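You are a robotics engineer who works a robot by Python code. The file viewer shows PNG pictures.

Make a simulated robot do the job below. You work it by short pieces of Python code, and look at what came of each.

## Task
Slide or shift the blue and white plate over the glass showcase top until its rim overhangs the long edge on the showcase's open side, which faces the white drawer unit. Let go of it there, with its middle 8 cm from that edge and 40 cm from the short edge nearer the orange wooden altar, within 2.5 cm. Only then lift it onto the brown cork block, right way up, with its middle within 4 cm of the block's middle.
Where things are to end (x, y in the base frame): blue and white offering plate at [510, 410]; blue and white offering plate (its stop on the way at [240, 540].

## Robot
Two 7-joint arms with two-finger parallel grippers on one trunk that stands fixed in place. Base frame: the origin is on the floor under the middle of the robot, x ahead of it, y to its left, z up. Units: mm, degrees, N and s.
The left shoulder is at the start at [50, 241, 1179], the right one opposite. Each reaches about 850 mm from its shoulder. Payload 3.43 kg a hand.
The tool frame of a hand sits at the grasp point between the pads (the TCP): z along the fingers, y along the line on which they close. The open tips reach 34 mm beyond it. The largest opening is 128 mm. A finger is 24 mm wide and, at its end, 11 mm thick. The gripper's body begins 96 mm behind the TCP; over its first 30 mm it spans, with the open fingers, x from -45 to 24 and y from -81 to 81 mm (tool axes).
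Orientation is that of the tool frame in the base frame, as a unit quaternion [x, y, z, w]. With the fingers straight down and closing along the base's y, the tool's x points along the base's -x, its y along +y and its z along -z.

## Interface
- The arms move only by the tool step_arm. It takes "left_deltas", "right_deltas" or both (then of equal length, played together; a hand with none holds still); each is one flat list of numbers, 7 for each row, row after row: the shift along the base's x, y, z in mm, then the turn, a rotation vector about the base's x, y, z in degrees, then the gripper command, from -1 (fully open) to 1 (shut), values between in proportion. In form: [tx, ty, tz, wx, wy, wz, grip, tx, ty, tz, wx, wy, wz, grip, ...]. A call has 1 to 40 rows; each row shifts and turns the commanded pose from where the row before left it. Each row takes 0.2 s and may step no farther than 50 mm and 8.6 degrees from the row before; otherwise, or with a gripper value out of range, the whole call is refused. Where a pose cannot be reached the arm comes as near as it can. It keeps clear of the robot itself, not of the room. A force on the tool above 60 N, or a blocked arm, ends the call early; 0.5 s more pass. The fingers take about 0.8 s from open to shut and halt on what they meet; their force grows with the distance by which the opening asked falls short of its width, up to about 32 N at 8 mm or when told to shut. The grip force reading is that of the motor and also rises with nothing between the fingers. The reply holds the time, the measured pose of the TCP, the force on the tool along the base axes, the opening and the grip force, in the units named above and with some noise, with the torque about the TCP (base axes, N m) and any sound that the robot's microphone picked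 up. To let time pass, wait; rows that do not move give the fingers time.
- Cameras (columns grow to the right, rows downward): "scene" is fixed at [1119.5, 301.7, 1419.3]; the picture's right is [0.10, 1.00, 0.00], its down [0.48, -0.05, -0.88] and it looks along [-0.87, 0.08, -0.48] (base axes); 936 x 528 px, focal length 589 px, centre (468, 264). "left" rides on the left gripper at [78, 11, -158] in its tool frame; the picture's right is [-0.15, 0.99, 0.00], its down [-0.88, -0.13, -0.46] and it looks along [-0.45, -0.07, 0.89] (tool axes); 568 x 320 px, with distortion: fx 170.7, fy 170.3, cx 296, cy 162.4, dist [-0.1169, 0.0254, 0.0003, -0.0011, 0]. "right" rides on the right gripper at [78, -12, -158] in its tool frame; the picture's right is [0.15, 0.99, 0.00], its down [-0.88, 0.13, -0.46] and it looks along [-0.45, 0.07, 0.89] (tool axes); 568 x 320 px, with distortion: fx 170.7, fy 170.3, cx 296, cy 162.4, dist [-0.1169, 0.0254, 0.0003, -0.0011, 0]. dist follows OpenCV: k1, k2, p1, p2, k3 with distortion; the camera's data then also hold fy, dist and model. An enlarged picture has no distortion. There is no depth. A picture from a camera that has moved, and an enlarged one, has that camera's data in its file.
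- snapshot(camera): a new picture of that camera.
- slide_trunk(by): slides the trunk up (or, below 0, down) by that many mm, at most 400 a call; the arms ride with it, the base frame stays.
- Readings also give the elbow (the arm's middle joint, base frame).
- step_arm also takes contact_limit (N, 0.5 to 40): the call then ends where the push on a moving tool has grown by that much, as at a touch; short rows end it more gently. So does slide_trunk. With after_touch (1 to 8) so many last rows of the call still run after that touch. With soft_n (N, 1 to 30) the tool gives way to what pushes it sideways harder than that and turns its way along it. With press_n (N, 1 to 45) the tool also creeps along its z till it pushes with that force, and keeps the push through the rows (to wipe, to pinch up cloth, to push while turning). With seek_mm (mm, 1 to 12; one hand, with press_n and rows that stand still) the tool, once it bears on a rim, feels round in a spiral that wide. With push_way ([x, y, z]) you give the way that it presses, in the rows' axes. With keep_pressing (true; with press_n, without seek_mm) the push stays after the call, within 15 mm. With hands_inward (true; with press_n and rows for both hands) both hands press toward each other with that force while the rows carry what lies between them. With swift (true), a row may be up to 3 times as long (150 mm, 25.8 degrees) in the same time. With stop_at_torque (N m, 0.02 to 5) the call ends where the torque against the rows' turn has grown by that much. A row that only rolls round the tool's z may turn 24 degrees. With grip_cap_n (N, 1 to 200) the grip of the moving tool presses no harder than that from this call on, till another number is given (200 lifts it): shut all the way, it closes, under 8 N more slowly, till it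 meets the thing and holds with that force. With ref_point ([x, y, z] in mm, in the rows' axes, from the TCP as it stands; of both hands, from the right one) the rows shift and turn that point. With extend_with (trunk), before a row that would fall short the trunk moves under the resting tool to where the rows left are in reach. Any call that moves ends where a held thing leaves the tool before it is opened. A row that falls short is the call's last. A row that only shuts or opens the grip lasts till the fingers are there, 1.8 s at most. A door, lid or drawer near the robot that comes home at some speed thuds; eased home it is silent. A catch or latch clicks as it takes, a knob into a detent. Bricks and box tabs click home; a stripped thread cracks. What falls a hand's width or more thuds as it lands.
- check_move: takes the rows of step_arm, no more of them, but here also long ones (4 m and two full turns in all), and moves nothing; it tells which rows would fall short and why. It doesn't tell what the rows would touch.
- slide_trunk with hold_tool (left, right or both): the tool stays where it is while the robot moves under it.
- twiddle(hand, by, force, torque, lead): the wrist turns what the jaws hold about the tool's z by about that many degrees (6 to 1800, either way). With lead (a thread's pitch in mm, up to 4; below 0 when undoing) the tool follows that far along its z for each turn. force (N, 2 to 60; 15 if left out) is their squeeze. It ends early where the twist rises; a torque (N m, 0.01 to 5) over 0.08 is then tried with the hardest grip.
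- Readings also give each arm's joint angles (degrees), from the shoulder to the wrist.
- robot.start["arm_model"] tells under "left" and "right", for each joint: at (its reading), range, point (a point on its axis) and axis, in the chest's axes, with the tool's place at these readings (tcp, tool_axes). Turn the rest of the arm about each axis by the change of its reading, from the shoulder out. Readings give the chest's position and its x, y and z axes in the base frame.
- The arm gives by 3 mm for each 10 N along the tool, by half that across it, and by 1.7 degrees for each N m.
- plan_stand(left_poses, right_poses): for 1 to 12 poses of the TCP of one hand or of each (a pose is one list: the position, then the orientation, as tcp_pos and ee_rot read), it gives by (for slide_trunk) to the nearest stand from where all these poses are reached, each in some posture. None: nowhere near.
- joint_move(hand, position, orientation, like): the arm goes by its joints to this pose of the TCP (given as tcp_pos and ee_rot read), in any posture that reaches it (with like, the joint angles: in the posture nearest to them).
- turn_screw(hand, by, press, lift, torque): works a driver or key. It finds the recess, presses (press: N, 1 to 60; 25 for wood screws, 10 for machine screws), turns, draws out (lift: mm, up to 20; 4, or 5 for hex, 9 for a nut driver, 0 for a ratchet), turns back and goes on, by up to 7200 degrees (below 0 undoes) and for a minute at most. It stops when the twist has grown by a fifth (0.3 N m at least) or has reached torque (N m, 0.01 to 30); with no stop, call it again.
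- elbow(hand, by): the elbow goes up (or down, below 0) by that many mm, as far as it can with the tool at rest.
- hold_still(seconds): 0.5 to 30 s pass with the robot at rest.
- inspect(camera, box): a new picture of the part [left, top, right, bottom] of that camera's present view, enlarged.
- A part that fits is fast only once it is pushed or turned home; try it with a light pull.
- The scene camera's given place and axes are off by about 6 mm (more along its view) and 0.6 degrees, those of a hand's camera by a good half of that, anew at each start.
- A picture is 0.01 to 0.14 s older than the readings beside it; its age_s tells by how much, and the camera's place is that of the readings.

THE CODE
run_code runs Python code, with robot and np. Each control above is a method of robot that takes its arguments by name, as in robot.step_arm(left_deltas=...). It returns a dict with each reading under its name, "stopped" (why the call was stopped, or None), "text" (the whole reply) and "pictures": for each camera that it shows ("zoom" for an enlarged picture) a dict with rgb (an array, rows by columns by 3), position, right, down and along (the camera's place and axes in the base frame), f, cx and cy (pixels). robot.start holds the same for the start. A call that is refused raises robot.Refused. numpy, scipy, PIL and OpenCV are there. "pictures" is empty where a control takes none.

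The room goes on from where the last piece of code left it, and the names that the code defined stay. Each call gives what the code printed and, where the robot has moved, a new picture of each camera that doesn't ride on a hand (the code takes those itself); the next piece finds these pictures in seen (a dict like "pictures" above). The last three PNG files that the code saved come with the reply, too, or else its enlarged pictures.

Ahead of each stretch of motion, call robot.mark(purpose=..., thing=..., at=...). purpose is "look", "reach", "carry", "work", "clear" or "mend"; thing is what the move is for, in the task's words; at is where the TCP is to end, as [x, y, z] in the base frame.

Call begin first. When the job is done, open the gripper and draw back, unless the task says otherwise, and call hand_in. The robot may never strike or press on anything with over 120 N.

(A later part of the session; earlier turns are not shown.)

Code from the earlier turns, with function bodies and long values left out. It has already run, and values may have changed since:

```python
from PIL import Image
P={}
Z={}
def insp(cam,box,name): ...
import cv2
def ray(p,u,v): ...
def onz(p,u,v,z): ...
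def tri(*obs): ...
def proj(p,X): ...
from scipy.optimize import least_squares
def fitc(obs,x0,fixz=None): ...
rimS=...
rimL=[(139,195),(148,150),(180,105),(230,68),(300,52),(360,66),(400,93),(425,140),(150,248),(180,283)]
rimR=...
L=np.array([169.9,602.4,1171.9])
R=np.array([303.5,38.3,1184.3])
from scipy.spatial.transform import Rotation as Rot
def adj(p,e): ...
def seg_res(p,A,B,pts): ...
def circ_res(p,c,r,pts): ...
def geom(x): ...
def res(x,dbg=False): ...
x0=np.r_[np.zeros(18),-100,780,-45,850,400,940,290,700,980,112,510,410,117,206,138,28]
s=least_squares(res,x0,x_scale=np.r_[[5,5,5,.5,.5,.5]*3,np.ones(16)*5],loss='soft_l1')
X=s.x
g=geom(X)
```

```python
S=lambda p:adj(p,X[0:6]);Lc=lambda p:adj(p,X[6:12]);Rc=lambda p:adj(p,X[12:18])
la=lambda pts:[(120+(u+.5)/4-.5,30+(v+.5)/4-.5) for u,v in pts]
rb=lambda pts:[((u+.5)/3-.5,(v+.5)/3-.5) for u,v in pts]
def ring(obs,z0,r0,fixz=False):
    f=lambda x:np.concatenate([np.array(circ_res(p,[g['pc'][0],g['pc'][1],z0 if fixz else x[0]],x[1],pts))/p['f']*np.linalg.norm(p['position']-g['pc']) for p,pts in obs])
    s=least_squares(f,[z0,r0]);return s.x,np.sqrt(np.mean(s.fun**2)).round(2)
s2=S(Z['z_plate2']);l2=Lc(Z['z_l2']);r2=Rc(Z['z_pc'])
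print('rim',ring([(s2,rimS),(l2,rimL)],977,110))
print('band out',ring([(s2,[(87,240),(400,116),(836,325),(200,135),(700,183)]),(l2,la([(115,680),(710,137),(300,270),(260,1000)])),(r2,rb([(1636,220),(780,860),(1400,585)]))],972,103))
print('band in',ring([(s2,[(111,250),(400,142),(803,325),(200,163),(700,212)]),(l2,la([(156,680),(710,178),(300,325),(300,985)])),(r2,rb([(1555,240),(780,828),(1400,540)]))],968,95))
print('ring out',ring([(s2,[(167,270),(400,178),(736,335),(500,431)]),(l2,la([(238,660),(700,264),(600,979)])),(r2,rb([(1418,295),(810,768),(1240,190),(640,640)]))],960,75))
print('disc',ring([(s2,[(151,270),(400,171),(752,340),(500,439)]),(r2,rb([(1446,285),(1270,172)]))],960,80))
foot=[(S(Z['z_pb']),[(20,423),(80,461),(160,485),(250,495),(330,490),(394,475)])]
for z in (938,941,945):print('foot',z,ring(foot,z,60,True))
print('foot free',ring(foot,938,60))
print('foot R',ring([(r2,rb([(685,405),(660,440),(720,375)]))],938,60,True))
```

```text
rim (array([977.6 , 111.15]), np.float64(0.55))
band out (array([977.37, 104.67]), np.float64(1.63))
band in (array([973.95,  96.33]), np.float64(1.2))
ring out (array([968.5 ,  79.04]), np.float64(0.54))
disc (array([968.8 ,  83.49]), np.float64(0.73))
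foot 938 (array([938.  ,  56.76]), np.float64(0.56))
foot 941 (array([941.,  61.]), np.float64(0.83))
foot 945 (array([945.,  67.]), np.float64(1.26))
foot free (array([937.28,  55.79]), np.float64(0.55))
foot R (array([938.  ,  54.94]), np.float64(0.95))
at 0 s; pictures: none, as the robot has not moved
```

```python
from scipy.spatial.transform import Slerp
from scipy.interpolate import CubicSpline, PchipInterpolator
def state():
    return robot.snapshot(camera='scene')
ST=state(); print([k for k in ST])
R0=Rot.from_quat([0,1,0,0])
def Rdown(yaw): return Rot.from_euler('z',yaw,degrees=True)*R0
def Rside(az,pitch): return Rot.from_euler('z',az-90,degrees=True)*Rot.from_euler('x',90-pitch,degrees=True)*R0
def rows_from(ps,Rs,gs):
    out=[]
    for i in range(1,len(ps)):
        out+=list(ps[i]-ps[i-1])+list(np.degrees((Rs[i]*Rs[i-1].inv()).as_rotvec()))+[gs[i]]
    return [float(v) for v in out]
def gr(w): return 1-2*w/128
def bez(ctrl,t):
    c=np.array(ctrl,float)
    while len(c)>1: c=c[:-1]*(1-t)+c[1:]*t
    return c[0]
def ease(t,a=0.25):
    t=np.clip(t,0,1);v=1/(1-a)
    return np.where(t<a,v*t*t/(2*a),np.where(t>1-a,1-v*(1-t)**2/(2*a),v*(t-a/2)))
def path(ctrl,Ra,Rb,n,ga,gb,rspan=(0,1),gspan=(0,1),a=0.25):
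    tt=np.linspace(0,1,400);pp=np.array([bez(ctrl,t) for t in tt]);sl=np.r_[0,np.cumsum(np.linalg.norm(np.diff(pp,axis=0),axis=1))]
    T=np.linspace(0,1,n+1);e=ease(T,a)
    ps=np.stack([np.interp(e*sl[-1],sl,pp[:,k]) for k in range(3)],1)
    rv=(Rb*Ra.inv()).as_rotvec()
    Rs=[Rot.from_rotvec(rv*float(ease((t-rspan[0])/(rspan[1]-rspan[0]),.2)))*Ra for t in T]
    gs=[ga+(gb-ga)*float(np.clip((t-gspan[0])/(gspan[1]-gspan[0]),0,1)) for t in T]
    r=rows_from(ps,Rs,gs);m=np.array(r).reshape(-1,7)
    assert np.linalg.norm(m[:,:3],axis=1).max()<=50 and np.linalg.norm(m[:,3:6],axis=1).max()<=8.6,(np.linalg.norm(m[:,:3],axis=1).max(),np.linalg.norm(m[:,3:6],axis=1).max())
    return r
pc0=g['pc'][:2].copy(); stop=np.array([241.,543.])
d=(stop-pc0);dist=np.linalg.norm(d);d/=dist;yaw=np.degrees(np.arctan2(d[1],d[0]))%360-180
print(d,dist,yaw)
pre=np.r_[pc0-d*120,994];end=np.r_[stop-d*102.7,994]
rl=path([L,[pre[0],pre[1],1172],[pre[0],pre[1],1100],pre],R0,Rdown(yaw),14,-1,-1,rspan=(0,.85))
print(robot.check_move(left_deltas=rl+list(end-pre)+[0,0,0,-1])['text'])
for az in (60,70,80,90):
    h=np.array([np.cos(np.radians(az)),np.sin(np.radians(az))])
    G=np.r_[stop-109*h,976];Rg=Rside(az,16);zt=Rg.apply([0,0,1])
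    pg=G-70*zt
    Pl=np.r_[np.array([510,410])-109*h,1007]
    rr=path([R,[300,200,1150],pg-60*zt,pg],R0,Rg,16,-1,gr(28))
    rr+=list(G-pg)+[0,0,0,.5]+[0,0,70,0,0,0,.5]+list(Pl-G+[0,0,-30])+[0,0,0,.5]+[0,0,-40,0,0,0,.5]
    print(az,G,robot.check_move(right_deltas=[float(v) for v in rr])['text'])
```

```text
['stopped', 'text', 'taken', 'pictures']
[-0.29 -0.96] 159.1613984256472 73.29151695025587
left hand would fall short: row 8, 9, 10, 11, 12, 13, 14 (row 8: joint 4 at its end (1 is at the shoulder); short by 10.0 mm and 2.0 degrees; another posture of the arm reaches the last pose; with extend_with the robot looks for a place from which the rows are in reach)
60 [186.5 448.6 976. ] right hand would fall short: row 7, 8, 9, 10, 11, 12, 13, 14, 15, 16, 17, 18, 19, 20 (row 7: the arm would meet the robot's body; short by 32.0 mm and 5.0 degrees; another posture of the arm reaches the last pose; with extend_with the robot looks for a place from which the rows are in reach)
70 [203.72 440.57 976.  ] right hand would fall short: row 7, 8, 9, 10, 11, 12, 13, 14, 15, 16, 17, 18, 19 (row 7: the arm would meet the robot's body; short by 10.0 mm and 2.0 degrees; another posture of the arm reaches the last pose; with extend_with the robot looks for a place from which the rows are in reach)
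80 [222.07 435.66 976.  ] right hand would fall short: row 9, 10, 11, 12, 13, 14, 15, 16, 17, 18, 19 (row 9: the arm would meet the robot's body; short by 29.0 mm and 5.0 degrees; another posture of the arm reaches the last pose; with extend_with the robot looks for a place from which the rows are in reach)
90 [241. 434. 976.] right hand would fall short: row 17, 18, 19 (row 17: the arm would meet the robot's body; short by 58.0 mm and 0.0 degrees; another posture of the arm reaches the last pose; with extend_with the robot looks for a place from which the rows are in reach)
at 0 s; pictures: scene
```

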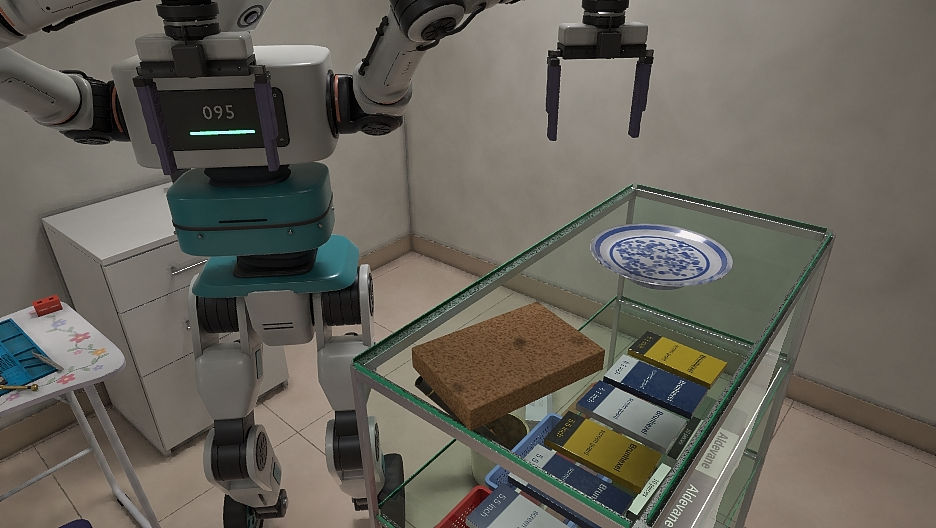

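```python
AM=robot.start['arm_model']
def fk(hand,q,cz=1178.6):
    m=AM[hand];Rm=np.eye(3);t=np.zeros(3);pts=[]
    for i in range(7):
        p=np.array(m['point'][i]);a=np.array(m['axis'][i]);a=a/np.linalg.norm(a)
        pts.append(Rm@p+t)
        Ri=Rot.from_rotvec(a*np.radians(q[i]-m['at'][i])).as_matrix()
        t=t+Rm@(p-Ri@p);Rm=Rm@Ri
    off=np.array([0,0,cz])
    return Rm@np.array(m['tcp'])+t+off,Rot.from_matrix(Rm@np.array(m['tool_axes']).T),np.array(pts)+off
def Rpush(yaw,lean): return Rdown(yaw)*Rot.from_euler('y',-lean,degrees=True)
print(Rpush(yaw,20).apply([0,0,1]))
for lean in (10,15,20,25):
    Rp=Rpush(yaw,lean)
    rl=path([L,[pre[0],pre[1],1150],[pre[0],pre[1],1100],pre],R0,Rp,14,-1,-1,rspan=(0,.8))
    print(lean,robot.check_move(left_deltas=rl+list(end-pre)+[0,0,0,-1])['text'])
def poses(az,az2,pitch=16,roll=0):
    h=lambda a:np.array([np.cos(np.radians(a)),np.sin(np.radians(a))])
    fl=Rot.from_euler('z',roll,degrees=True)
    G=np.r_[stop-109*h(az),976];Rg=Rside(az,pitch)*fl;zt=Rg.apply([0,0,1])
    Pl=np.r_[np.array([510,410])-109*h(az2),1007];Rp=Rside(az2,pitch)*fl
    return [list(map(float,np.r_[p,r.as_quat()])) for p,r in((G-55*zt,Rg),(G,Rg),(G+[0,0,60],Rg),(Pl,Rp),(Pl-55*Rp.apply([0,0,1]),Rp))]
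for az in (70,80,90,100):
    for roll in (0,180):
        print('R',az,roll,robot.plan_stand(right_poses=poses(az,70,roll=roll))['text'])
for az in (-10,0,10,20,30):
    for roll in (0,180):
        print('L',az,roll,robot.plan_stand(left_poses=poses(az,0,roll=roll))['text'])
```

```text
[ 0.1   0.33 -0.94]
10 every row is in reach
15 every row is in reach
20 every row is in reach
25 every row is in reach
R 70 0 by: None
R 70 180 by: None
R 80 0 by: None
R 80 180 by: None
R 90 0 by: None
R 90 180 by: None
R 100 0 by: None
R 100 180 by: None
L -10 0 by: -300.0
L -10 180 by: -300.0
L 0 0 by: -300.0
L 0 180 by: -300.0
L 10 0 by: -300.0
L 10 180 by: -300.0
L 20 0 by: -300.0
L 20 180 by: -300.0
L 30 0 by: -300.0
L 30 180 by: -300.0
at 0 s; pictures: scene
```

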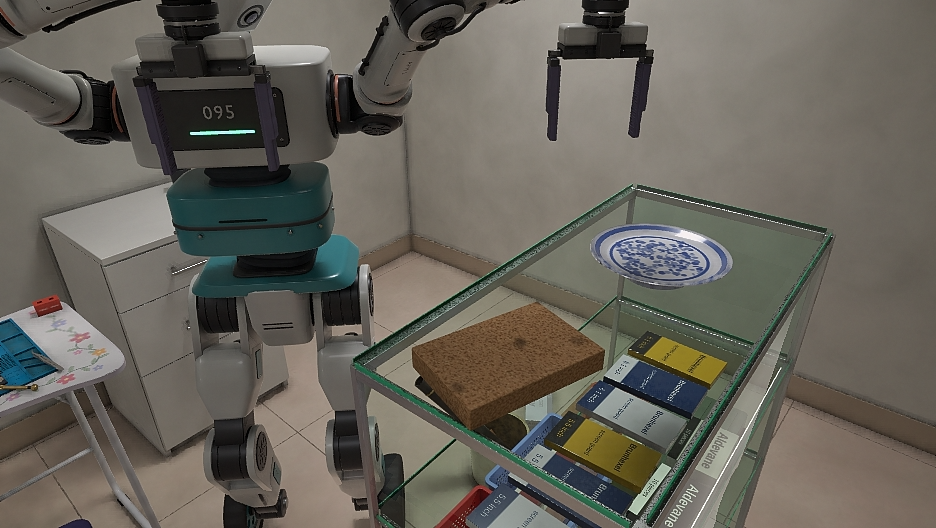

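```python
for az in (70,80,90,100,110):
    for pitch in (16,25):
        ps=poses(az,az,pitch)
        print('R',az,pitch,[robot.plan_stand(right_poses=[p])['by'] for p in ps])
for az in (-30,-15,0,15,30,45,60,75,90):
    ps=poses(az,az,18)
    print('L',az,[robot.plan_stand(left_poses=[p])['by'] for p in ps])
```

```text
R 70 16 [None, None, None, 0.0, 0.0]
R 70 25 [None, None, None, 0.0, 0.0]
R 80 16 [None, None, None, -100.0, 0.0]
R 80 25 [None, None, None, 0.0, 0.0]
R 90 16 [-100.0, None, None, -100.0, -100.0]
R 90 25 [None, None, None, 0.0, 0.0]
R 100 16 [0.0, None, None, None, None]
R 100 25 [None, None, None, None, None]
R 110 16 [None, None, None, None, None]
R 110 25 [None, None, None, None, None]
L -30 [-100.0, -100.0, 0.0, 0.0, 0.0]
L -15 [0.0, 0.0, 0.0, 0.0, 0.0]
L 0 [0.0, 0.0, 0.0, 0.0, -300.0]
L 15 [0.0, 0.0, 0.0, -300.0, -300.0]
L 30 [-300.0, -300.0, -300.0, -300.0, -300.0]
L 45 [None, None, -300.0, 0.0, 0.0]
L 60 [None, None, -300.0, 0.0, None]
L 75 [None, None, -300.0, 0.0, 0.0]
L 90 [-200.0, 0.0, -200.0, 0.0, -100.0]
at 0 s; pictures: scene
```

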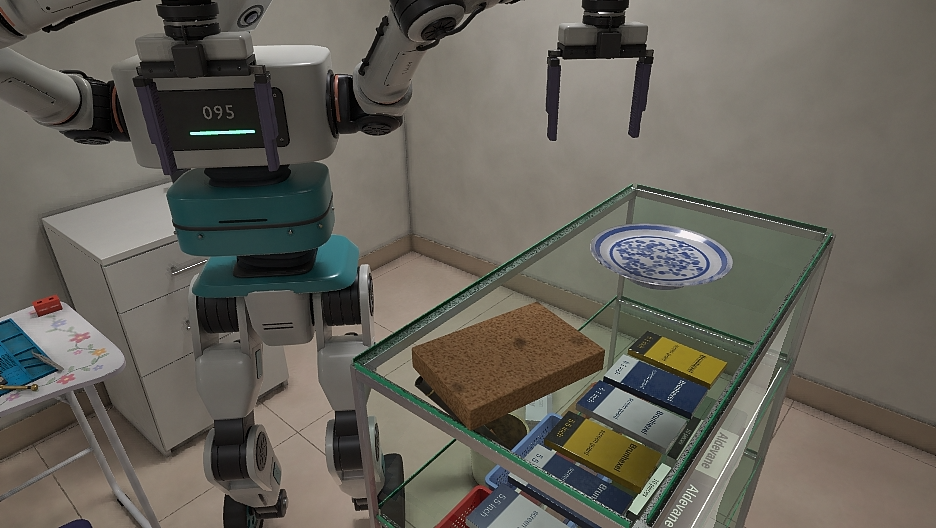

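```python
sc=S(P['scene'])
print('room corner',onz(sc,412,251,0),'wall',onz(sc,620,335,0),onz(sc,800,402,0),onz(sc,936,455,0),onz(sc,370,275,0),onz(sc,0,458,0))
print('drawer foot',onz(sc,168,456,0),onz(sc,287,390,0))
rng=np.array(AM['left']['range'])
def ik(p,Rm,q0,cz=1178.6,w=0.02,hand='left'):
    def f(q):
        a,b,_=fk(hand,q,cz);return np.r_[a-p,np.degrees((b*Rm.inv()).as_rotvec())*3,(q-q0)*w]
    s=least_squares(f,np.clip(q0,rng[:,0]+.1,rng[:,1]-.1),bounds=(rng[:,0],rng[:,1]));return s.x,np.linalg.norm(s.fun[:6])
hv=lambda a:np.array([np.cos(np.radians(a)),np.sin(np.radians(a))])
FL=Rot.from_euler('z',180,degrees=True)
def Rg_(az,p=16,roll=180): return Rside(az,p)*Rot.from_euler('z',roll,degrees=True)
def seq(az,az2,roll=180,lean=15,pitch=16):
    Rp=Rpush(yaw,lean);Rg=Rg_(az,pitch,roll);Rl=Rg_(az2,pitch,roll);zt=Rg.apply([0,0,1])
    G=np.r_[stop-109*hv(az),976];Pl=np.r_[np.array([510,410])-109*hv(az2),1007]
    Rm=Slerp([0,1],Rot.concatenate([Rp,Rg]))
    return [(L,R0),(pre+[0,0,110],Rp),(pre,Rp),(end,Rp),(end+[0,15,80],Rp),(np.array([170,600,1070.]),Rm(.5)),(G-55*zt+[0,0,50],Rg),(G-55*zt,Rg),(G,Rg),(G+[0,0,60],Rg),(Pl+[0,0,30],Rl),(Pl,Rl),(Pl-55*Rl.apply([0,0,1]),Rl),(Pl-55*Rl.apply([0,0,1])+[-20,20,80],Rl)]
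for az,az2 in((15,-15),(10,-20),(5,-25),(0,-20),(-10,-25)):
  for roll in (180,0):
    sq=seq(az,az2,roll)
    print(az,az2,roll,robot.check_move(left_deltas=rows_from([s[0] for s in sq],[s[1] for s in sq],[0]*len(sq)))['text'])
q=np.array(robot.start['left_joint angles'])
sq=seq(10,-20)
for i in range(1,len(sq)):
    sl=Slerp([0,1],Rot.concatenate([sq[i-1][1],sq[i][1]]))
    for t in np.linspace(0,1,6)[1:]:
        q,e=ik(sq[i-1][0]*(1-t)+sq[i][0]*t,sl(t),q)
    print(i,q.round(0),round(e,1),fk('left',q)[2][[3,5]].round(0).tolist())
```

```text
room corner [-1693.77   264.16     0.  ] wall [-828.43 1111.96    0.  ] [-365.74 1609.25    0.  ] [ -89.6  1888.42    0.  ] [-1455.21    54.8      0.  ] [ -383.31 -1058.92     0.  ]
drawer foot [-336.49 -527.45    0.  ] [-621.61 -204.48    0.  ]
15 -15 180 left hand would fall short: row 6, 7 (row 6: joint 1, 6 at its end (1 is at the shoulder); short by 4.0 mm and 1.0 degrees; another posture of the arm reaches the last pose; with extend_with the robot looks for a place from which the rows are in reach)
15 -15 0 left hand would fall short: row 5, 6, 7, 8, 9, 10, 11, 12, 13 (row 5: joint 4 at its end (1 is at the shoulder); short by 18.0 mm and 11.0 degrees; another posture of the arm reaches the last pose; with extend_with the robot looks for a place from which the rows are in reach)
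10 -20 180 left hand would fall short: row 6, 7 (row 6: joint 1, 6 at its end (1 is at the shoulder); short by 4.0 mm and 1.0 degrees; another posture of the arm reaches the last pose; with extend_with the robot looks for a place from which the rows are in reach)
10 -20 0 left hand would fall short: row 5, 6, 7, 8, 9, 10 (row 5: joint 4 at its end (1 is at the shoulder); short by 18.0 mm and 11.0 degrees; another posture of the arm reaches the last pose; with extend_with the robot looks for a place from which the rows are in reach)
5 -25 180 left hand would fall short: row 6 (row 6: joint 1, 6 at its end (1 is at the shoulder); short by 4.0 mm and 1.0 degrees; another posture of the arm reaches the last pose; with extend_with the robot looks for a place from which the rows are in reach)
5 -25 0 left hand would fall short: row 5, 6 (row 5: joint 4 at its end (1 is at the shoulder); short by 16.0 mm and 10.0 degrees; another posture of the arm reaches the last pose; with extend_with the robot looks for a place from which the rows are in reach)
0 -20 180 left hand would fall short: row 6 (row 6: joint 1, 6 at its end (1 is at the shoulder); short by 5.0 mm and 2.0 degrees; another posture of the arm reaches the last pose; with extend_with the robot looks for a place from which the rows are in reach)
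0 -20 0 left hand would fall short: row 5, 6 (row 5: joint 4 at its end (1 is at the shoulder); short by 12.0 mm and 8.0 degrees; another posture of the arm reaches the last pose; with extend_with the robot looks for a place from which the rows are in reach)
-10 -25 180 left hand would fall short: row 6, 7 (row 6: joint 1, 6 at its end (1 is at the shoulder); short by 7.0 mm and 3.0 degrees; another posture of the arm reaches the last pose; with extend_with the robot looks for a place from which the rows are in reach)
-10 -25 0 left hand would fall short: row 6, 7 (row 6: joint 1, 6 at its end (1 is at the shoulder); short by 15.0 mm and 11.0 degrees; another posture of the arm reaches the last pose; with extend_with the robot looks for a place from which the rows are in reach)
1 [114.  42.  79.  37.  77.  86. 171.] 0.0 [[247.0, 463.0, 1271.0], [304.0, 752.0, 1332.0]]
2 [101.  39.  91.  49.  83.  75. 165.] 0.0 [[274.0, 453.0, 1220.0], [304.0, 752.0, 1222.0]]
3 [104.   7.  92. 106.  87.  72. 139.] 0.0 [[346.0, 299.0, 1254.0], [253.0, 583.0, 1222.0]]
4 [111.   9.  82.  98.  78.  79. 144.] 0.0 [[333.0, 308.0, 1288.0], [253.0, 598.0, 1302.0]]
5 [136.  25.  76. 122.  86.  91. 114.] 0.0 [[236.0, 392.0, 1377.0], [23.0, 564.0, 1251.0]]
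6 [170.  58.  50. 127.  76. 115.  86.] 4.1 [[64.0, 512.0, 1330.0], [-138.0, 476.0, 1111.0]]
7 [170.  68.  54. 123.  80. 115.  81.] 3.0 [[56.0, 534.0, 1280.0], [-139.0, 476.0, 1060.0]]
8 [170.  64.  65. 126.  86. 105.  83.] 0.0 [[62.0, 528.0, 1297.0], [-90.0, 485.0, 1041.0]]
9 [166.  53.  63. 131.  82. 108.  89.] 0.0 [[82.0, 500.0, 1348.0], [-90.0, 485.0, 1101.0]]
10 [156.  38. 125. 123.  93.  73. 104.] 0.0 [[154.0, 444.0, 1389.0], [194.0, 525.0, 1102.0]]
11 [153.  43. 128. 121.  94.  72. 100.] 0.0 [[159.0, 465.0, 1365.0], [194.0, 525.0, 1072.0]]
12 [156.  41. 116. 122.  87.  80. 101.] 0.0 [[148.0, 460.0, 1376.0], [145.0, 543.0, 1087.0]]
13 [162.  29. 105. 122.  82.  88. 114.] 0.0 [[137.0, 409.0, 1425.0], [125.0, 563.0, 1167.0]]
at 0 s; pictures: scene
```

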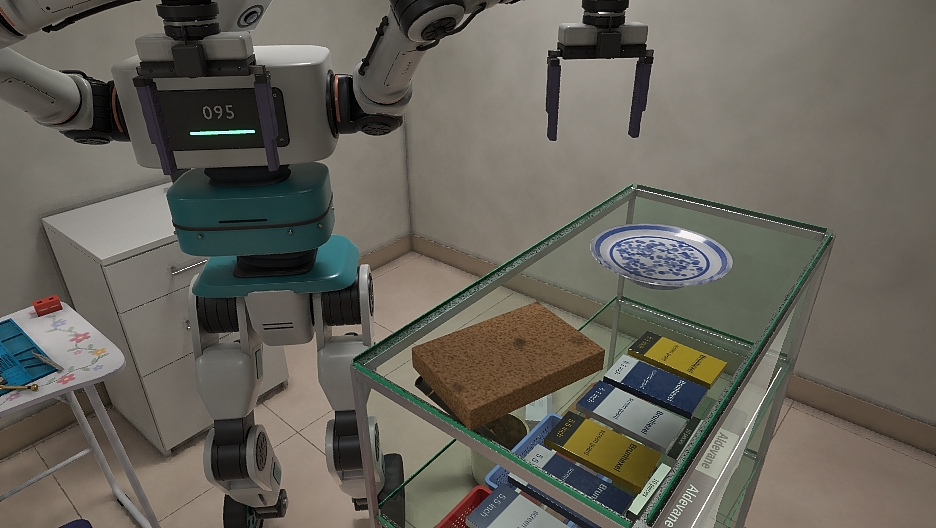

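```python
lean=18;Rp=Rpush(yaw,lean)
pre=np.r_[pc0-d*116,994];end=np.r_[stop-d*97.5,994]
rl=path([L,[pre[0]-10,pre[1]-20,1160],[pre[0],pre[1],1090],pre],R0,Rp,15,-1,-1,rspan=(0,.8))
print(robot.check_move(left_deltas=rl+list(end-pre)+[0,0,0,-1])['text'])
# clearance of the finger tips from the plate along the path
def poses_of(p,Rm,rows):
    out=[];p=np.array(p,float)
    for r in np.array(rows).reshape(-1,7):
        p=p+r[:3];Rm=Rot.from_rotvec(np.radians(r[3:6]))*Rm;out.append((p,Rm,r[6]))
    return out
ok=True
for p,Rm,_ in poses_of(L,R0,rl):
    tips=p+Rm.apply([[12,64,34],[12,-64,34],[12,64,0],[12,-64,0]])
    rr=np.linalg.norm(tips[:,:2]-pc0,axis=1)
    if np.any((tips[:,2]<995)&(rr<118)): ok=False
print(ok)
if ok:
    robot.mark(purpose='reach',thing='blue and white plate',at=[float(v) for v in pre])
    r=robot.step_arm(left_deltas=rl);print(r['text'])
    p=robot.snapshot(camera='left')['pictures']['left'];P['l1']=p
    Image.fromarray(p['rgb']).resize((1136,640),Image.LANCZOS).save('a.png')
```

```text
every row is in reach
True
time_s: 3.5
left_tcp_pos: [320.9, 806.9, 993.2]
left_ee_rot: [-0.588, 0.793, 0.095, 0.125]
left_force: [0.1, -0.1, 0.1]
left_wrist_torque: [-0.03, -0.01, 0.0]
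left_opening: 128.1
left_gripper_force: 0.0
left_joint angles: [98.5, 35.2, 89.6, 56.2, 87.3, 73.0, 160.9]
left_elbow: [287.0, 436.1, 1216.8]
right_tcp_pos: [303.5, 38.1, 1184.3]
right_ee_rot: [0.0, 1.0, 0.001, 0.0]
right_force: [0.4, 0.5, 0.4]
right_wrist_torque: [0.01, 0.0, -0.03]
right_opening: 127.9
right_gripper_force: 0.0
right_joint angles: [117.5, 4.7, -72.3, 93.5, -60.2, 106.0, -82.5]
right_elbow: [325.2, -244.8, 1328.9]
left joints allow a turn about the tool's z of: [330.0, -10.0]
trunk travel left (down, up): [-350.0, 51.0]
chest position: [-0.3, -0.2, 1178.6]
chest axes: [[1.0, 0.0, 0.0], [0.0, 1.0, 0.0002], [0.0, -0.0002, 1.0]]
at 4 s; pictures: scene, a.png
```

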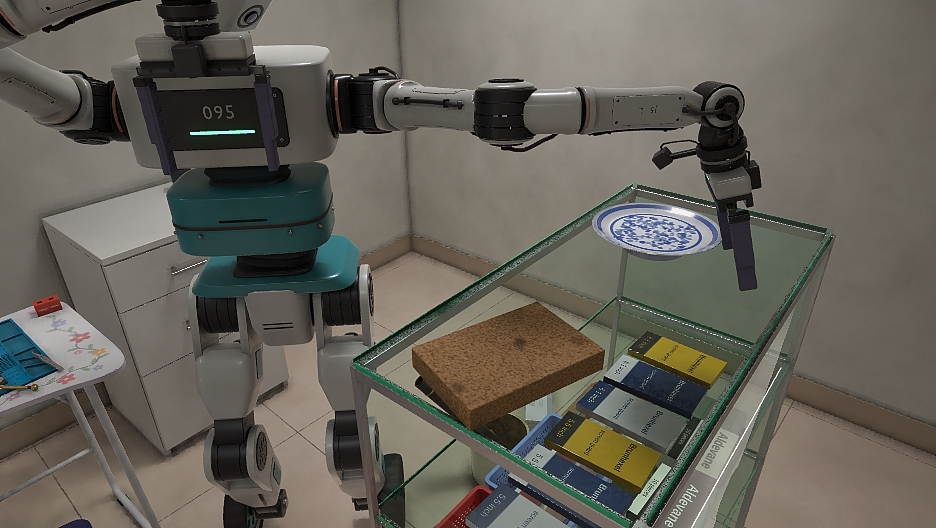

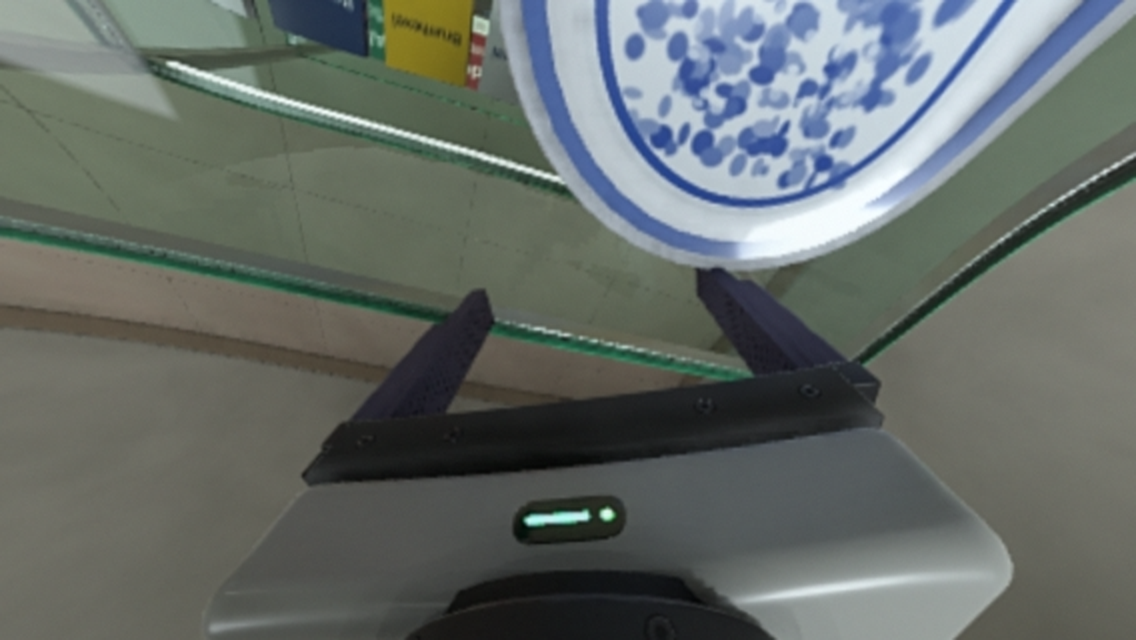

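```python
insp('scene',[580,185,745,278],'z_p3')
insp('left',[230,0,568,190],'z_l4')
for p,Rm,_ in poses_of(L,R0,rl):
    tips=p+Rm.apply([[12,64,34],[12,-64,34]])
    print(tips[:,2].round(0),np.linalg.norm(tips[:,:2]-pc0,axis=1).round(0))
```

```text
z_p3 (528, 936, 3) {'position': array([1119.5,  301.7, 1419.3]), 'right': array([0.1, 1. , 0. ]), 'down': array([ 0.48, -0.05, -0.88]), 'along': array([-0.87,  0.08, -0.48]), 'f': 3343.5, 'cx': -635.3, 'cy': 448.4, 'age_s': 0.046}
z_l4 (319, 568, 3) {'position': array([ 276.3,  690.5, 1121.2]), 'right': array([-0.91,  0.42,  0.05]), 'down': array([0.33, 0.63, 0.7 ]), 'along': array([ 0.26,  0.65, -0.71]), 'f': 250.3, 'cx': 112.5, 'cy': 273.6, 'age_s': 0.032}
[1138. 1137.] [130. 198.]
[1138. 1136.] [126. 182.]
[1137. 1133.] [119. 155.]
[1134. 1129.] [110. 119.]
[1129. 1123.] [104.  80.]
[1123. 1116.] [102.  44.]
[1113. 1107.] [105.  23.]
[1099. 1094.] [111.  46.]
[1080. 1076.] [118.  78.]
[1055. 1053.] [124. 106.]
[1025. 1024.] [128. 123.]
[996. 996.] [130. 130.]
[975. 975.] [131. 131.]
[962. 962.] [132. 132.]
[958. 958.] [132. 132.]
at 4 s; pictures: z_p3.png, z_l4.png
```

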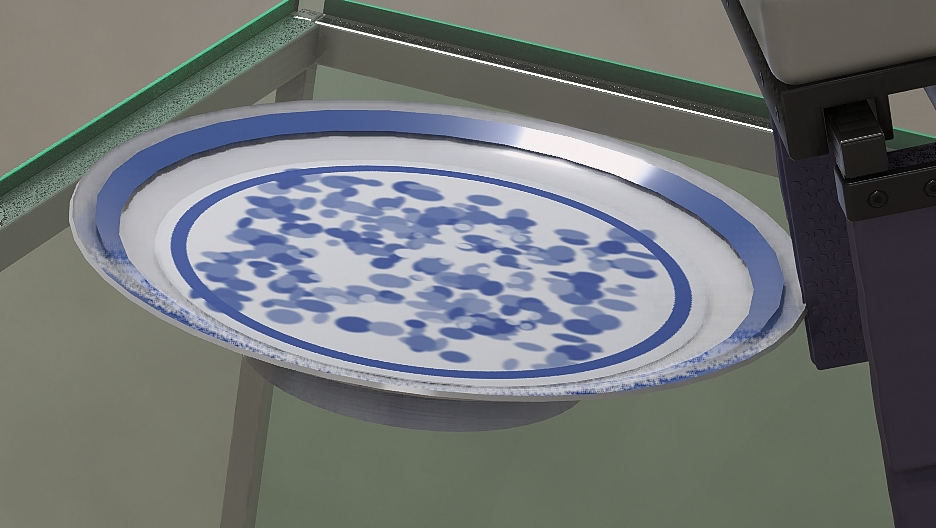

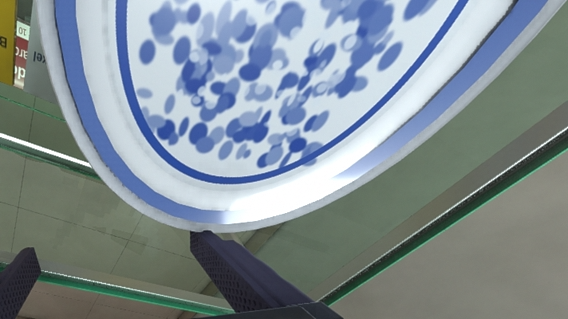

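```python
def Lcam(p):
    # carry the left camera's fitted mount error along with the hand
    p0=P['left'];M0=np.stack([p0['right'],p0['down'],p0['along']],1);M=np.stack([p['right'],p['down'],p['along']],1)
    T=M@M0.T;return adj(p,np.r_[T@X[6:9],T@X[9:12]])
rS=[(70,210),(82,172),(130,140),(200,114),(300,101),(400,102),(500,115),(600,138),(700,175),(770,222),(805,305),(770,350),(700,383),(600,400),(500,400),(400,390),(300,369),(200,334),(100,275)]
rL=[(37,0),(47,70),(72,135),(110,190),(160,222),(230,232),(300,216),(400,158),(500,72),(565,8)]
a=(S(Z['z_p3']),rS);b=(Lcam(Z['z_l4']),rL)
print(fitc([a,b],[200,730,977,111]));print(fitc([a],[200,730,977,111],977.6));print(fitc([b],[200,730,977,111],977.6))
```

```text
(array([192.95, 724.17, 978.35, 111.26]), np.float64(1.0))
(array([191.52, 725.56, 977.  , 111.52]), np.float64(0.5))
(array([ 191.4 ,  722.15, -262.6 ,  112.56]), np.float64(1.13))
at 4 s; pictures: none, as the robot has not moved
```

```python
pc1=np.array([192.,724.]);d=stop-pc1;dist=np.linalg.norm(d);d/=dist;yaw1=np.degrees(np.arctan2(d[1],d[0]))%360-180;print(d,dist,yaw1)
cur=pre.copy();Rcur=Rp
def fing_pts(p,Rm,w=128):
    return p+Rm.apply([[x,s*(w/2+t),z] for x in(-12,12) for s in(-1,1) for t in(0,11) for z in(34,15,5)])
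for yw in (105,100,95,90):
    Rn=Rpush(yw,18);ax=hv(yw+180)
    pre1=np.r_[pc1-ax*114,994];end1=np.r_[stop-ax*97.5,994]
    rl1=path([cur,[300,855,994],[215,865,994],pre1],Rcur,Rn,9,-1,-1)
    cl=[np.linalg.norm(fing_pts(p,Rm)[:,:2]-pc1,axis=1).min().round(0) for p,Rm,_ in poses_of(cur,Rcur,rl1)]
    print(yw,pre1,np.array(cl),robot.check_move(left_deltas=rl1+list(end1-pre1)+[0,0,0,-1])['text'])
```

```text
[ 0.26 -0.97] 187.51533270642165 105.1479237308173
105 [162.49 834.12 994.  ] [111. 115. 118. 118. 118. 119. 121. 122. 122.] left hand would fall short: row 4, 5, 6, 7, 8, 9 (row 4: joint 7 at its end (1 is at the shoulder); short by 13.0 mm and 2.0 degrees; another posture of the arm reaches the last pose; with extend_with the robot looks for a place from which the rows are in reach)
100 [172.2  836.27 994.  ] [111. 115. 119. 120. 121. 122. 123. 122. 122.] every row is in reach
95 [182.06 837.57 994.  ] [111. 115. 120. 122. 123. 124. 125. 123. 122.] every row is in reach
90 [192. 838. 994.] [111. 116. 121. 124. 126. 127. 127. 124. 122.] every row is in reach
at 4 s; pictures: scene
```

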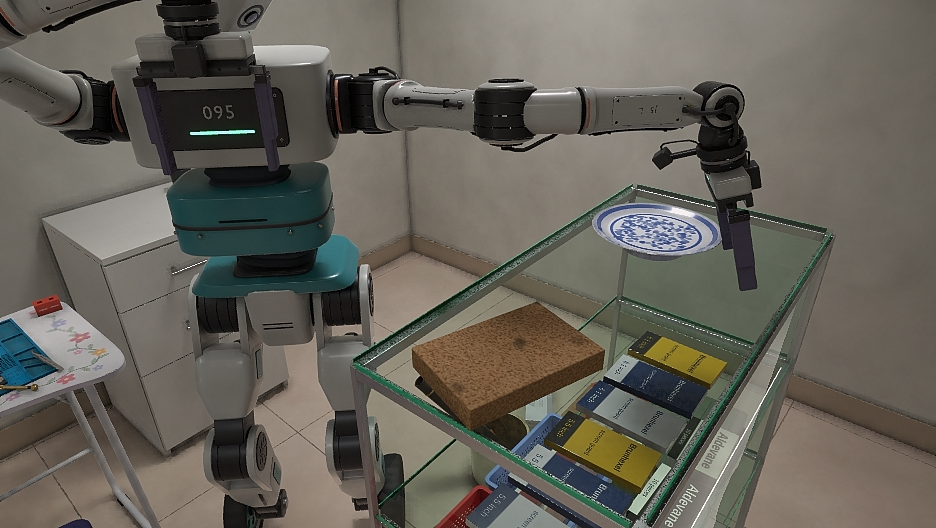

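```python
yw=97;Rn=Rpush(yw,18);ax=hv(yw+180)
pre1=np.r_[pc1-ax*114,994];end1=np.r_[stop-ax*97.5,994]
rl1=path([cur,[325,862,994],[225,878,994],pre1],Rcur,Rn,9,-1,-1,rspan=(0.1,1))
cl=[np.linalg.norm(fing_pts(p,Rm)[:,:2]-pc1,axis=1).min().round(0) for p,Rm,_ in poses_of(cur,Rcur,rl1)]
t=robot.check_move(left_deltas=rl1+list(end1-pre1)+[0,0,0,-1])['text'];print(np.array(cl),t)
if t.startswith('every'):
    robot.mark(purpose='reach',thing='blue and white plate',at=[float(v) for v in pre1])
    r=robot.step_arm(left_deltas=rl1);print(r['text'])
    p=robot.snapshot(camera='left')['pictures']['left'];P['l2']=p
    th=np.linspace(0,2*np.pi,90)
    def overlay(p,c,name,k=2,z=977.8,R_=111.2):
        im=cv2.resize(p['rgb'],None,fx=k,fy=k,interpolation=cv2.INTER_CUBIC)
        C=np.stack([c[0]+R_*np.cos(th),c[1]+R_*np.sin(th),np.full_like(th,z)],1)
        C=C[(C-p['position'])@p['along']>20]
        for u in proj(p,C):
            if np.all(np.abs(u)<3000): cv2.circle(im,(int(round((u[0]+.5)*k-.5)),int(round((u[1]+.5)*k-.5))),1,(255,0,0),-1)
        Image.fromarray(im).save(name)
    overlay(Lcam(p),pc1,'a.png')
```

```text
[114. 125. 133. 133. 132. 130. 127. 124. 122.] every row is in reach
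time_s: 5.7
left_tcp_pos: [176.8, 837.8, 994.9]
left_ee_rot: [0.739, -0.655, -0.116, -0.104]
left_force: [0.1, 0.2, 0.3]
left_wrist_torque: [0.0, 0.0, -0.01]
left_opening: 128.1
left_gripper_force: 0.0
left_joint angles: [99.1, 44.4, 85.3, 62.4, 86.9, 73.9, 169.3]
left_elbow: [253.5, 470.0, 1207.9]
right_tcp_pos: [303.3, 38.3, 1184.3]
right_ee_rot: [0.0, 1.0, 0.001, 0.0]
right_force: [-0.6, -0.4, -0.7]
right_wrist_torque: [0.02, 0.01, 0.01]
right_opening: 127.9
right_gripper_force: 0.2
right_joint angles: [117.9, 4.5, -72.0, 92.8, -59.8, 106.5, -82.7]
right_elbow: [319.9, -244.6, 1323.4]
left joints allow a turn about the tool's z of: [340.0, 0.0]
trunk travel left (down, up): [-350.0, 51.0]
chest position: [0.5, -1.8, 1173.8]
chest axes: [[1.0, 0.0, 0.0001], [0.0, 1.0, 0.0], [-0.0001, 0.0, 1.0]]
at 6 s; pictures: scene, a.png
```

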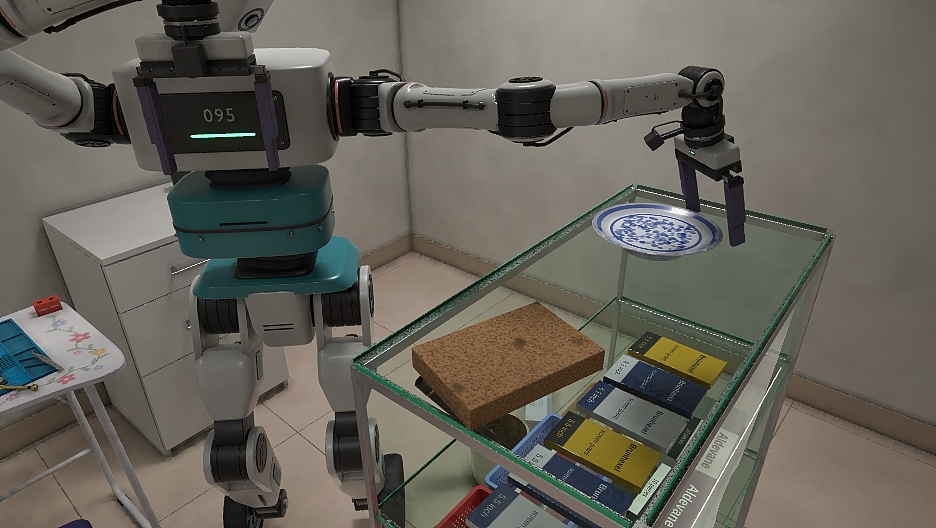

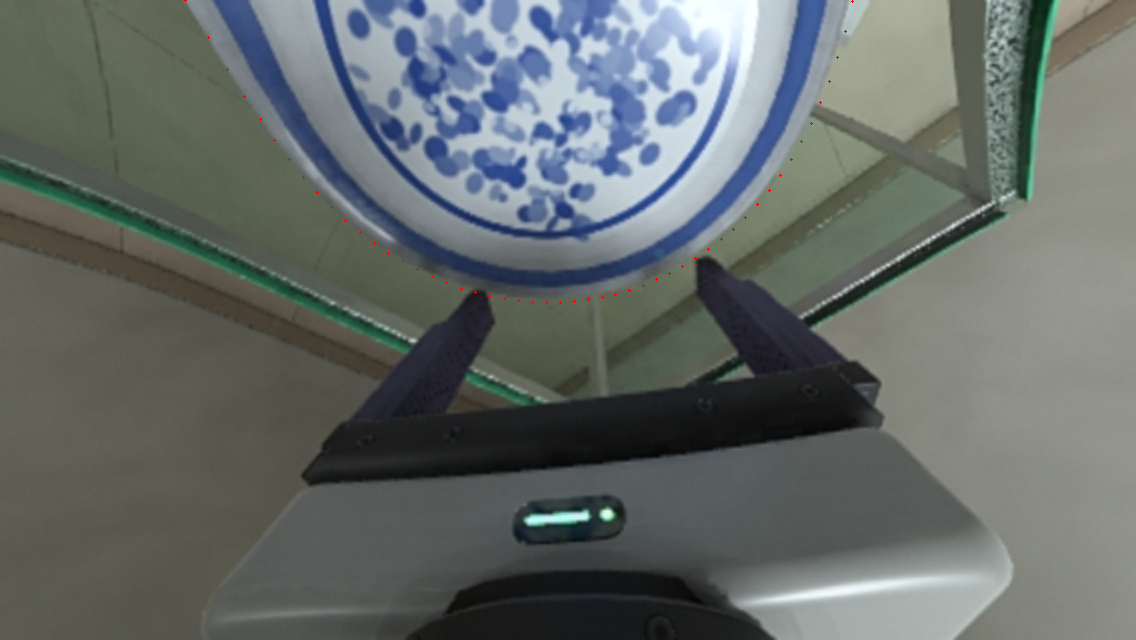

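```python
cur=pre1.copy();Rcur=Rn
rows=path([cur,end1],Rcur,Rcur,18,-1,-1,a=0.33)
robot.mark(purpose='work',thing='blue and white plate',at=[float(v) for v in end1])
r=robot.step_arm(left_deltas=rows);print(r['text'])
cur=end1.copy()
p=robot.snapshot(camera='left')['pictures']['left'];P['l3']=p
overlay(Lcam(p),stop,'a.png')
p=insp('scene',[470,200,680,318],'z_p4');overlay(S(p),stop,'b.png',k=1)
p=insp('right',[420,70,568,200],'z_r4');overlay(Rc(p),stop,'c.png',k=2)
```

```text
time_s: 9.5
left_tcp_pos: [229.7, 641.0, 993.4]
left_ee_rot: [0.739, -0.655, -0.116, -0.104]
left_force: [0.0, 1.3, 0.3]
left_wrist_torque: [0.03, 0.04, 0.0]
left_opening: 128.1
left_gripper_force: 0.1
left_joint angles: [97.8, 5.6, 86.3, 110.6, 88.0, 73.1, 159.6]
left_elbow: [352.6, 289.9, 1217.2]
right_tcp_pos: [303.5, 38.3, 1184.3]
right_ee_rot: [0.0, 1.0, 0.001, 0.0]
right_force: [-0.9, -0.5, 1.0]
right_wrist_torque: [0.04, 0.0, -0.01]
right_opening: 127.9
right_gripper_force: 0.1
right_joint angles: [117.9, 4.5, -72.0, 92.8, -59.8, 106.5, -82.7]
right_elbow: [319.9, -244.6, 1323.4]
left joints allow a turn about the tool's z of: [330.0, -10.0]
trunk travel left (down, up): [-345.0, 56.0]
chest position: [0.6, -1.8, 1173.8]
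chest axes: [[1.0, 0.0, -0.0001], [0.0, 1.0, 0.0], [0.0001, 0.0, 1.0]]
z_p4 (528, 936, 3) {'position': array([1119.5,  301.7, 1419.3]), 'right': array([0.1, 1. , 0. ]), 'down': array([ 0.48, -0.05, -0.88]), 'along': array([-0.87,  0.08, -0.48]), 'f': 2627.1, 'cx': -8.9, 'cy': 286.3, 'age_s': 0.027}
z_r4 (319, 568, 3) {'position': array([ 224.3,   26.3, 1342.5]), 'right': array([-0.15,  0.99,  0.  ]), 'down': array([0.88, 0.13, 0.46]), 'along': array([ 0.45,  0.07, -0.89]), 'f': 361.0, 'cx': -182.0, 'cy': 227.3, 'age_s': 0.026}
at 10 s; pictures: scene, b.png, z_r4.png, c.png
```

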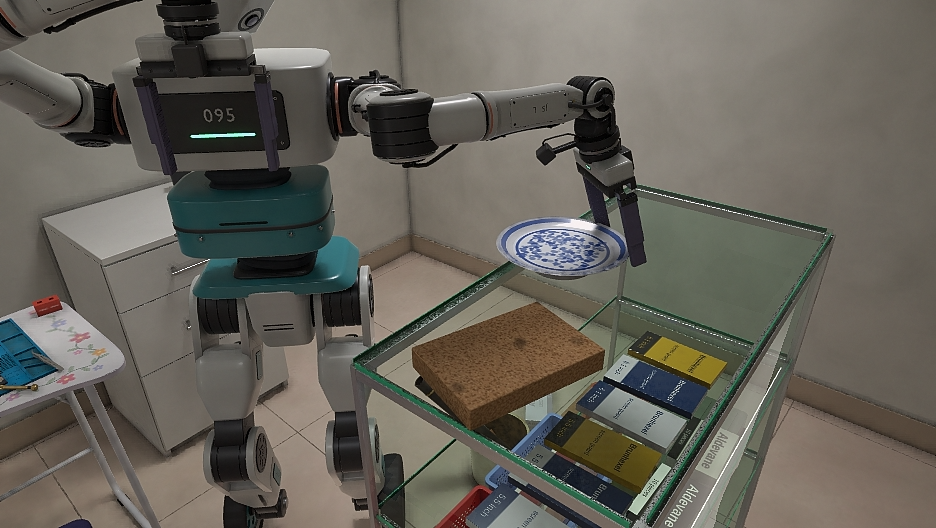

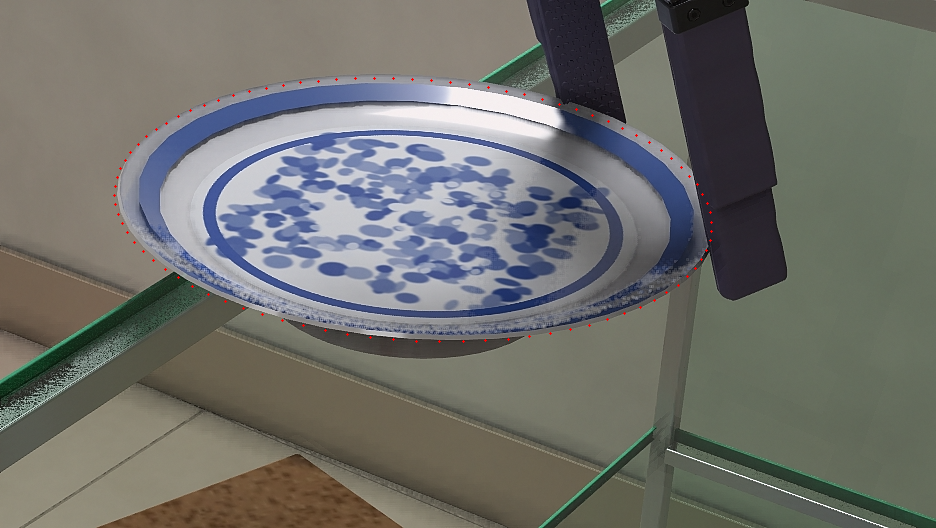

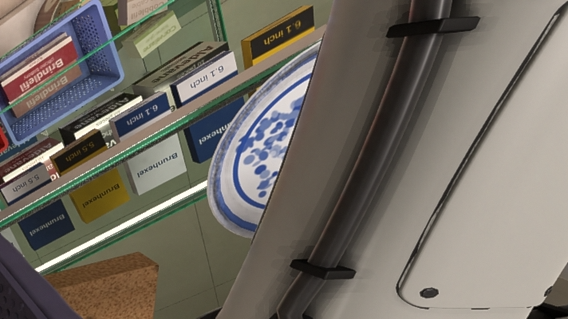

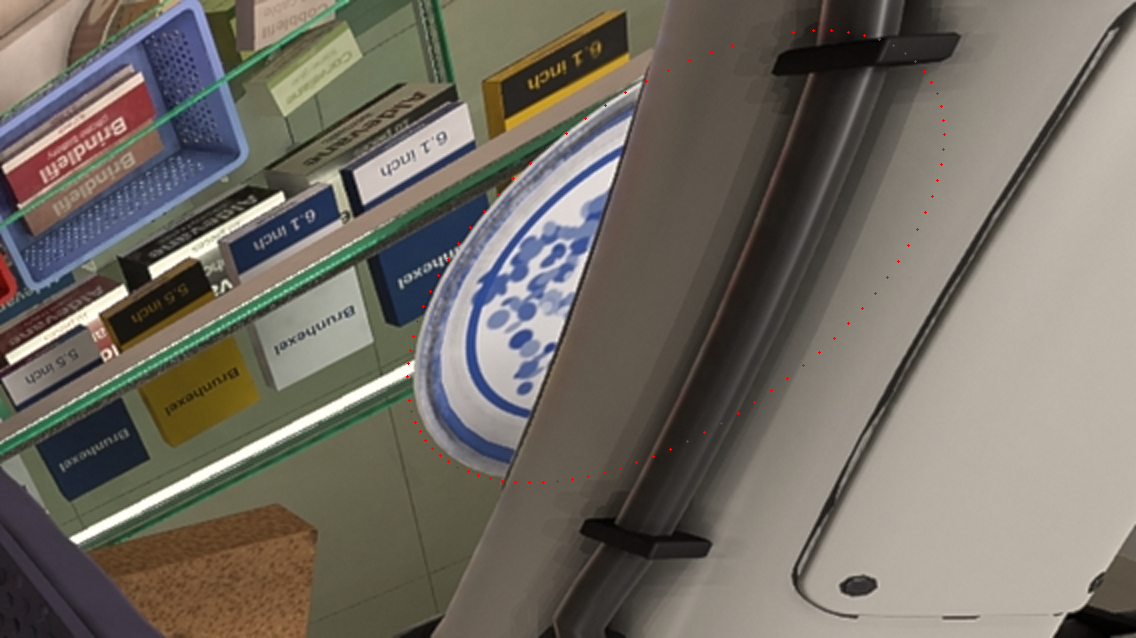

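```python
rS=[(118,190),(130,150),(200,102),(300,78),(380,74),(470,81),(620,120),(690,165),(690,275),(600,320),(500,337),(400,338),(300,322),(200,285),(140,240)]
pf,e=fitc([(S(Z['z_p4']),rS)],[240,543,977.8,111],977.8);print(pf,e)
pc2=pf[:2].copy()
print('from near short edge',(pc2-g['C'][:2])@-g['u'][:2],'from open edge',(pc2-g['C'][:2])@g['v'][:2])
pc2=np.array([240.,544.5])
def hand_pts(p,Rm,w):
    f=[[x,s*(w/2+t),z] for x in(-12,12) for s in(-1,1) for z,ts in((34,(0,11)),(15,(0,11)),(-3,(0,17)),(-40,(0,17)),(-90,(0,17))) for t in ts]
    b=[[x,y,z] for x in(-45,24) for y in(-81,0,81) for z in(-96,-126)]+[[x,y,z] for x in(-60,50) for y in(-65,65) for z in(-150,)]
    c=[[78+x,11+y,-158+z] for x in(-25,25) for y in(-25,25) for z in(-25,25)]+[[x,y,-236] for x in(-55,55) for y in(-55,55)]
    return p+Rm.apply(f+b+c)
def clear_case(pts):
    q=pts-g['C'];s=q@-g['u'];t=q@g['v']
    dd=np.stack([np.maximum(np.maximum(-s,s-848),0),np.maximum(np.maximum(-t,t-409),0),np.maximum(q[:,2],0)],1)
    return np.linalg.norm(dd,axis=1).min()
def clear_plate(pts,c,dz=0):
    return np.hypot(np.maximum(np.linalg.norm(pts[:,:2]-c,axis=1)-111.5,0),np.maximum(pts[:,2]-979-dz,0)).min()
def route(az,pitch,so=50,n=18,w=26):
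    Rg=Rg_(az,pitch);zt=Rg.apply([0,0,1]);G=np.r_[pc2-109*hv(az),976.5];pg=G-so*zt
    rows=path([cur,cur+[-10,55,45],[70,620,1050],pg+[-8,5,35],pg],Rcur,Rg,n,-1,gr(w),rspan=(0.08,1),gspan=(0.12,.6),a=.2)
    return Rg,zt,G,pg,rows
for az in (0,5,10,15,20):
  for pitch in (17,20):
    Rg,zt,G,pg,rows=route(az,pitch)
    rest=list(G-pg)+[0,0,0,.6]+[0,0,55,0,0,0,1]
    Pl=np.r_[np.array([510,410])-109*hv(-20),1007];Rl=Rg_(-20,pitch)
    rest+=rows_from([G+[0,0,55],Pl+[0,0,25],Pl,Pl-50*Rl.apply([0,0,1])],[Rg,Rl,Rl,Rl],[1]*4)
    print(az,pitch,robot.check_move(left_deltas=rows+[float(v) for v in rest])['text'])
Rg,zt,G,pg,rows=route(10,18)
q=np.array(r['left_joint angles'])
for p,Rm,gp in poses_of(cur,Rcur,rows):
    pts=hand_pts(p,Rm,64*(1-gp));q,e=ik(p,Rm,q,1174)
    print(p.round(0),round(clear_case(pts)),round(clear_plate(pts,pc2)),q.round(0),round(e,1))
```

```text
[238.08 545.38 977.79 112.29] 0.38
from near short edge 402.8370592247466 from open edge 76.61236925274805
0 17 every row is in reach
0 20 every row is in reach
5 17 every row is in reach
5 20 every row is in reach
10 17 every row is in reach
10 20 every row is in reach
15 17 every row is in reach
15 20 every row is in reach
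20 17 every row is in reach
20 20 every row is in reach
[229. 642. 996.] 22 0 [ 98.   6.  86. 110.  88.  73. 160.] 0.0
[ 227.  647. 1000.] 26 5 [ 98.   7.  86. 110.  88.  74. 159.] 0.0
[ 220.  654. 1008.] 32 10 [100.   9.  85. 109.  88.  74. 157.] 0.0
[ 206.  657. 1018.] 38 11 [103.  12.  84. 111.  89.  76. 152.] 0.0
[ 189.  655. 1024.] 41 19 [107.  15.  83. 114.  91.  78. 146.] 0.0
[ 173.  649. 1029.] 43 27 [112.  18.  81. 117.  93.  81. 139.] 0.0
[ 158.  640. 1032.] 44 26 [116.  22.  80. 119.  94.  84. 132.] 0.0
[ 143.  630. 1034.] 46 25 [120.  26.  78. 122.  94.  88. 126.] 0.0
[ 129.  618. 1035.] 48 24 [125.  31.  76. 124.  94.  92. 120.] 0.0
[ 117.  605. 1034.] 51 23 [129.  35.  74. 125.  93.  97. 114.] 0.0
[ 106.  591. 1032.] 52 24 [133.  40.  71. 126.  92. 101. 109.] 0.0
[  97.  576. 1030.] 50 24 [137.  45.  69. 127.  90. 106. 103.] 0.0
[  89.  560. 1025.] 49 23 [140.  51.  67. 127.  89. 111.  97.] 0.0
[  85.  544. 1019.] 45 22 [144.  56.  66. 127.  87. 115.  92.] 0.0
[  83.  530. 1010.] 41 21 [153.  60.  62. 127.  83. 115.  87.] 0.0
[  84.  521. 1001.] 37 19 [160.  64.  59. 126.  82. 115.  84.] 0.0
[ 85. 518. 994.] 33 18 [165.  66.  57. 125.  81. 115.  82.] 0.0
[ 86. 517. 992.] 32 17 [166.  66.  57. 124.  81. 115.  82.] 0.0
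at 10 s; pictures: scene
```

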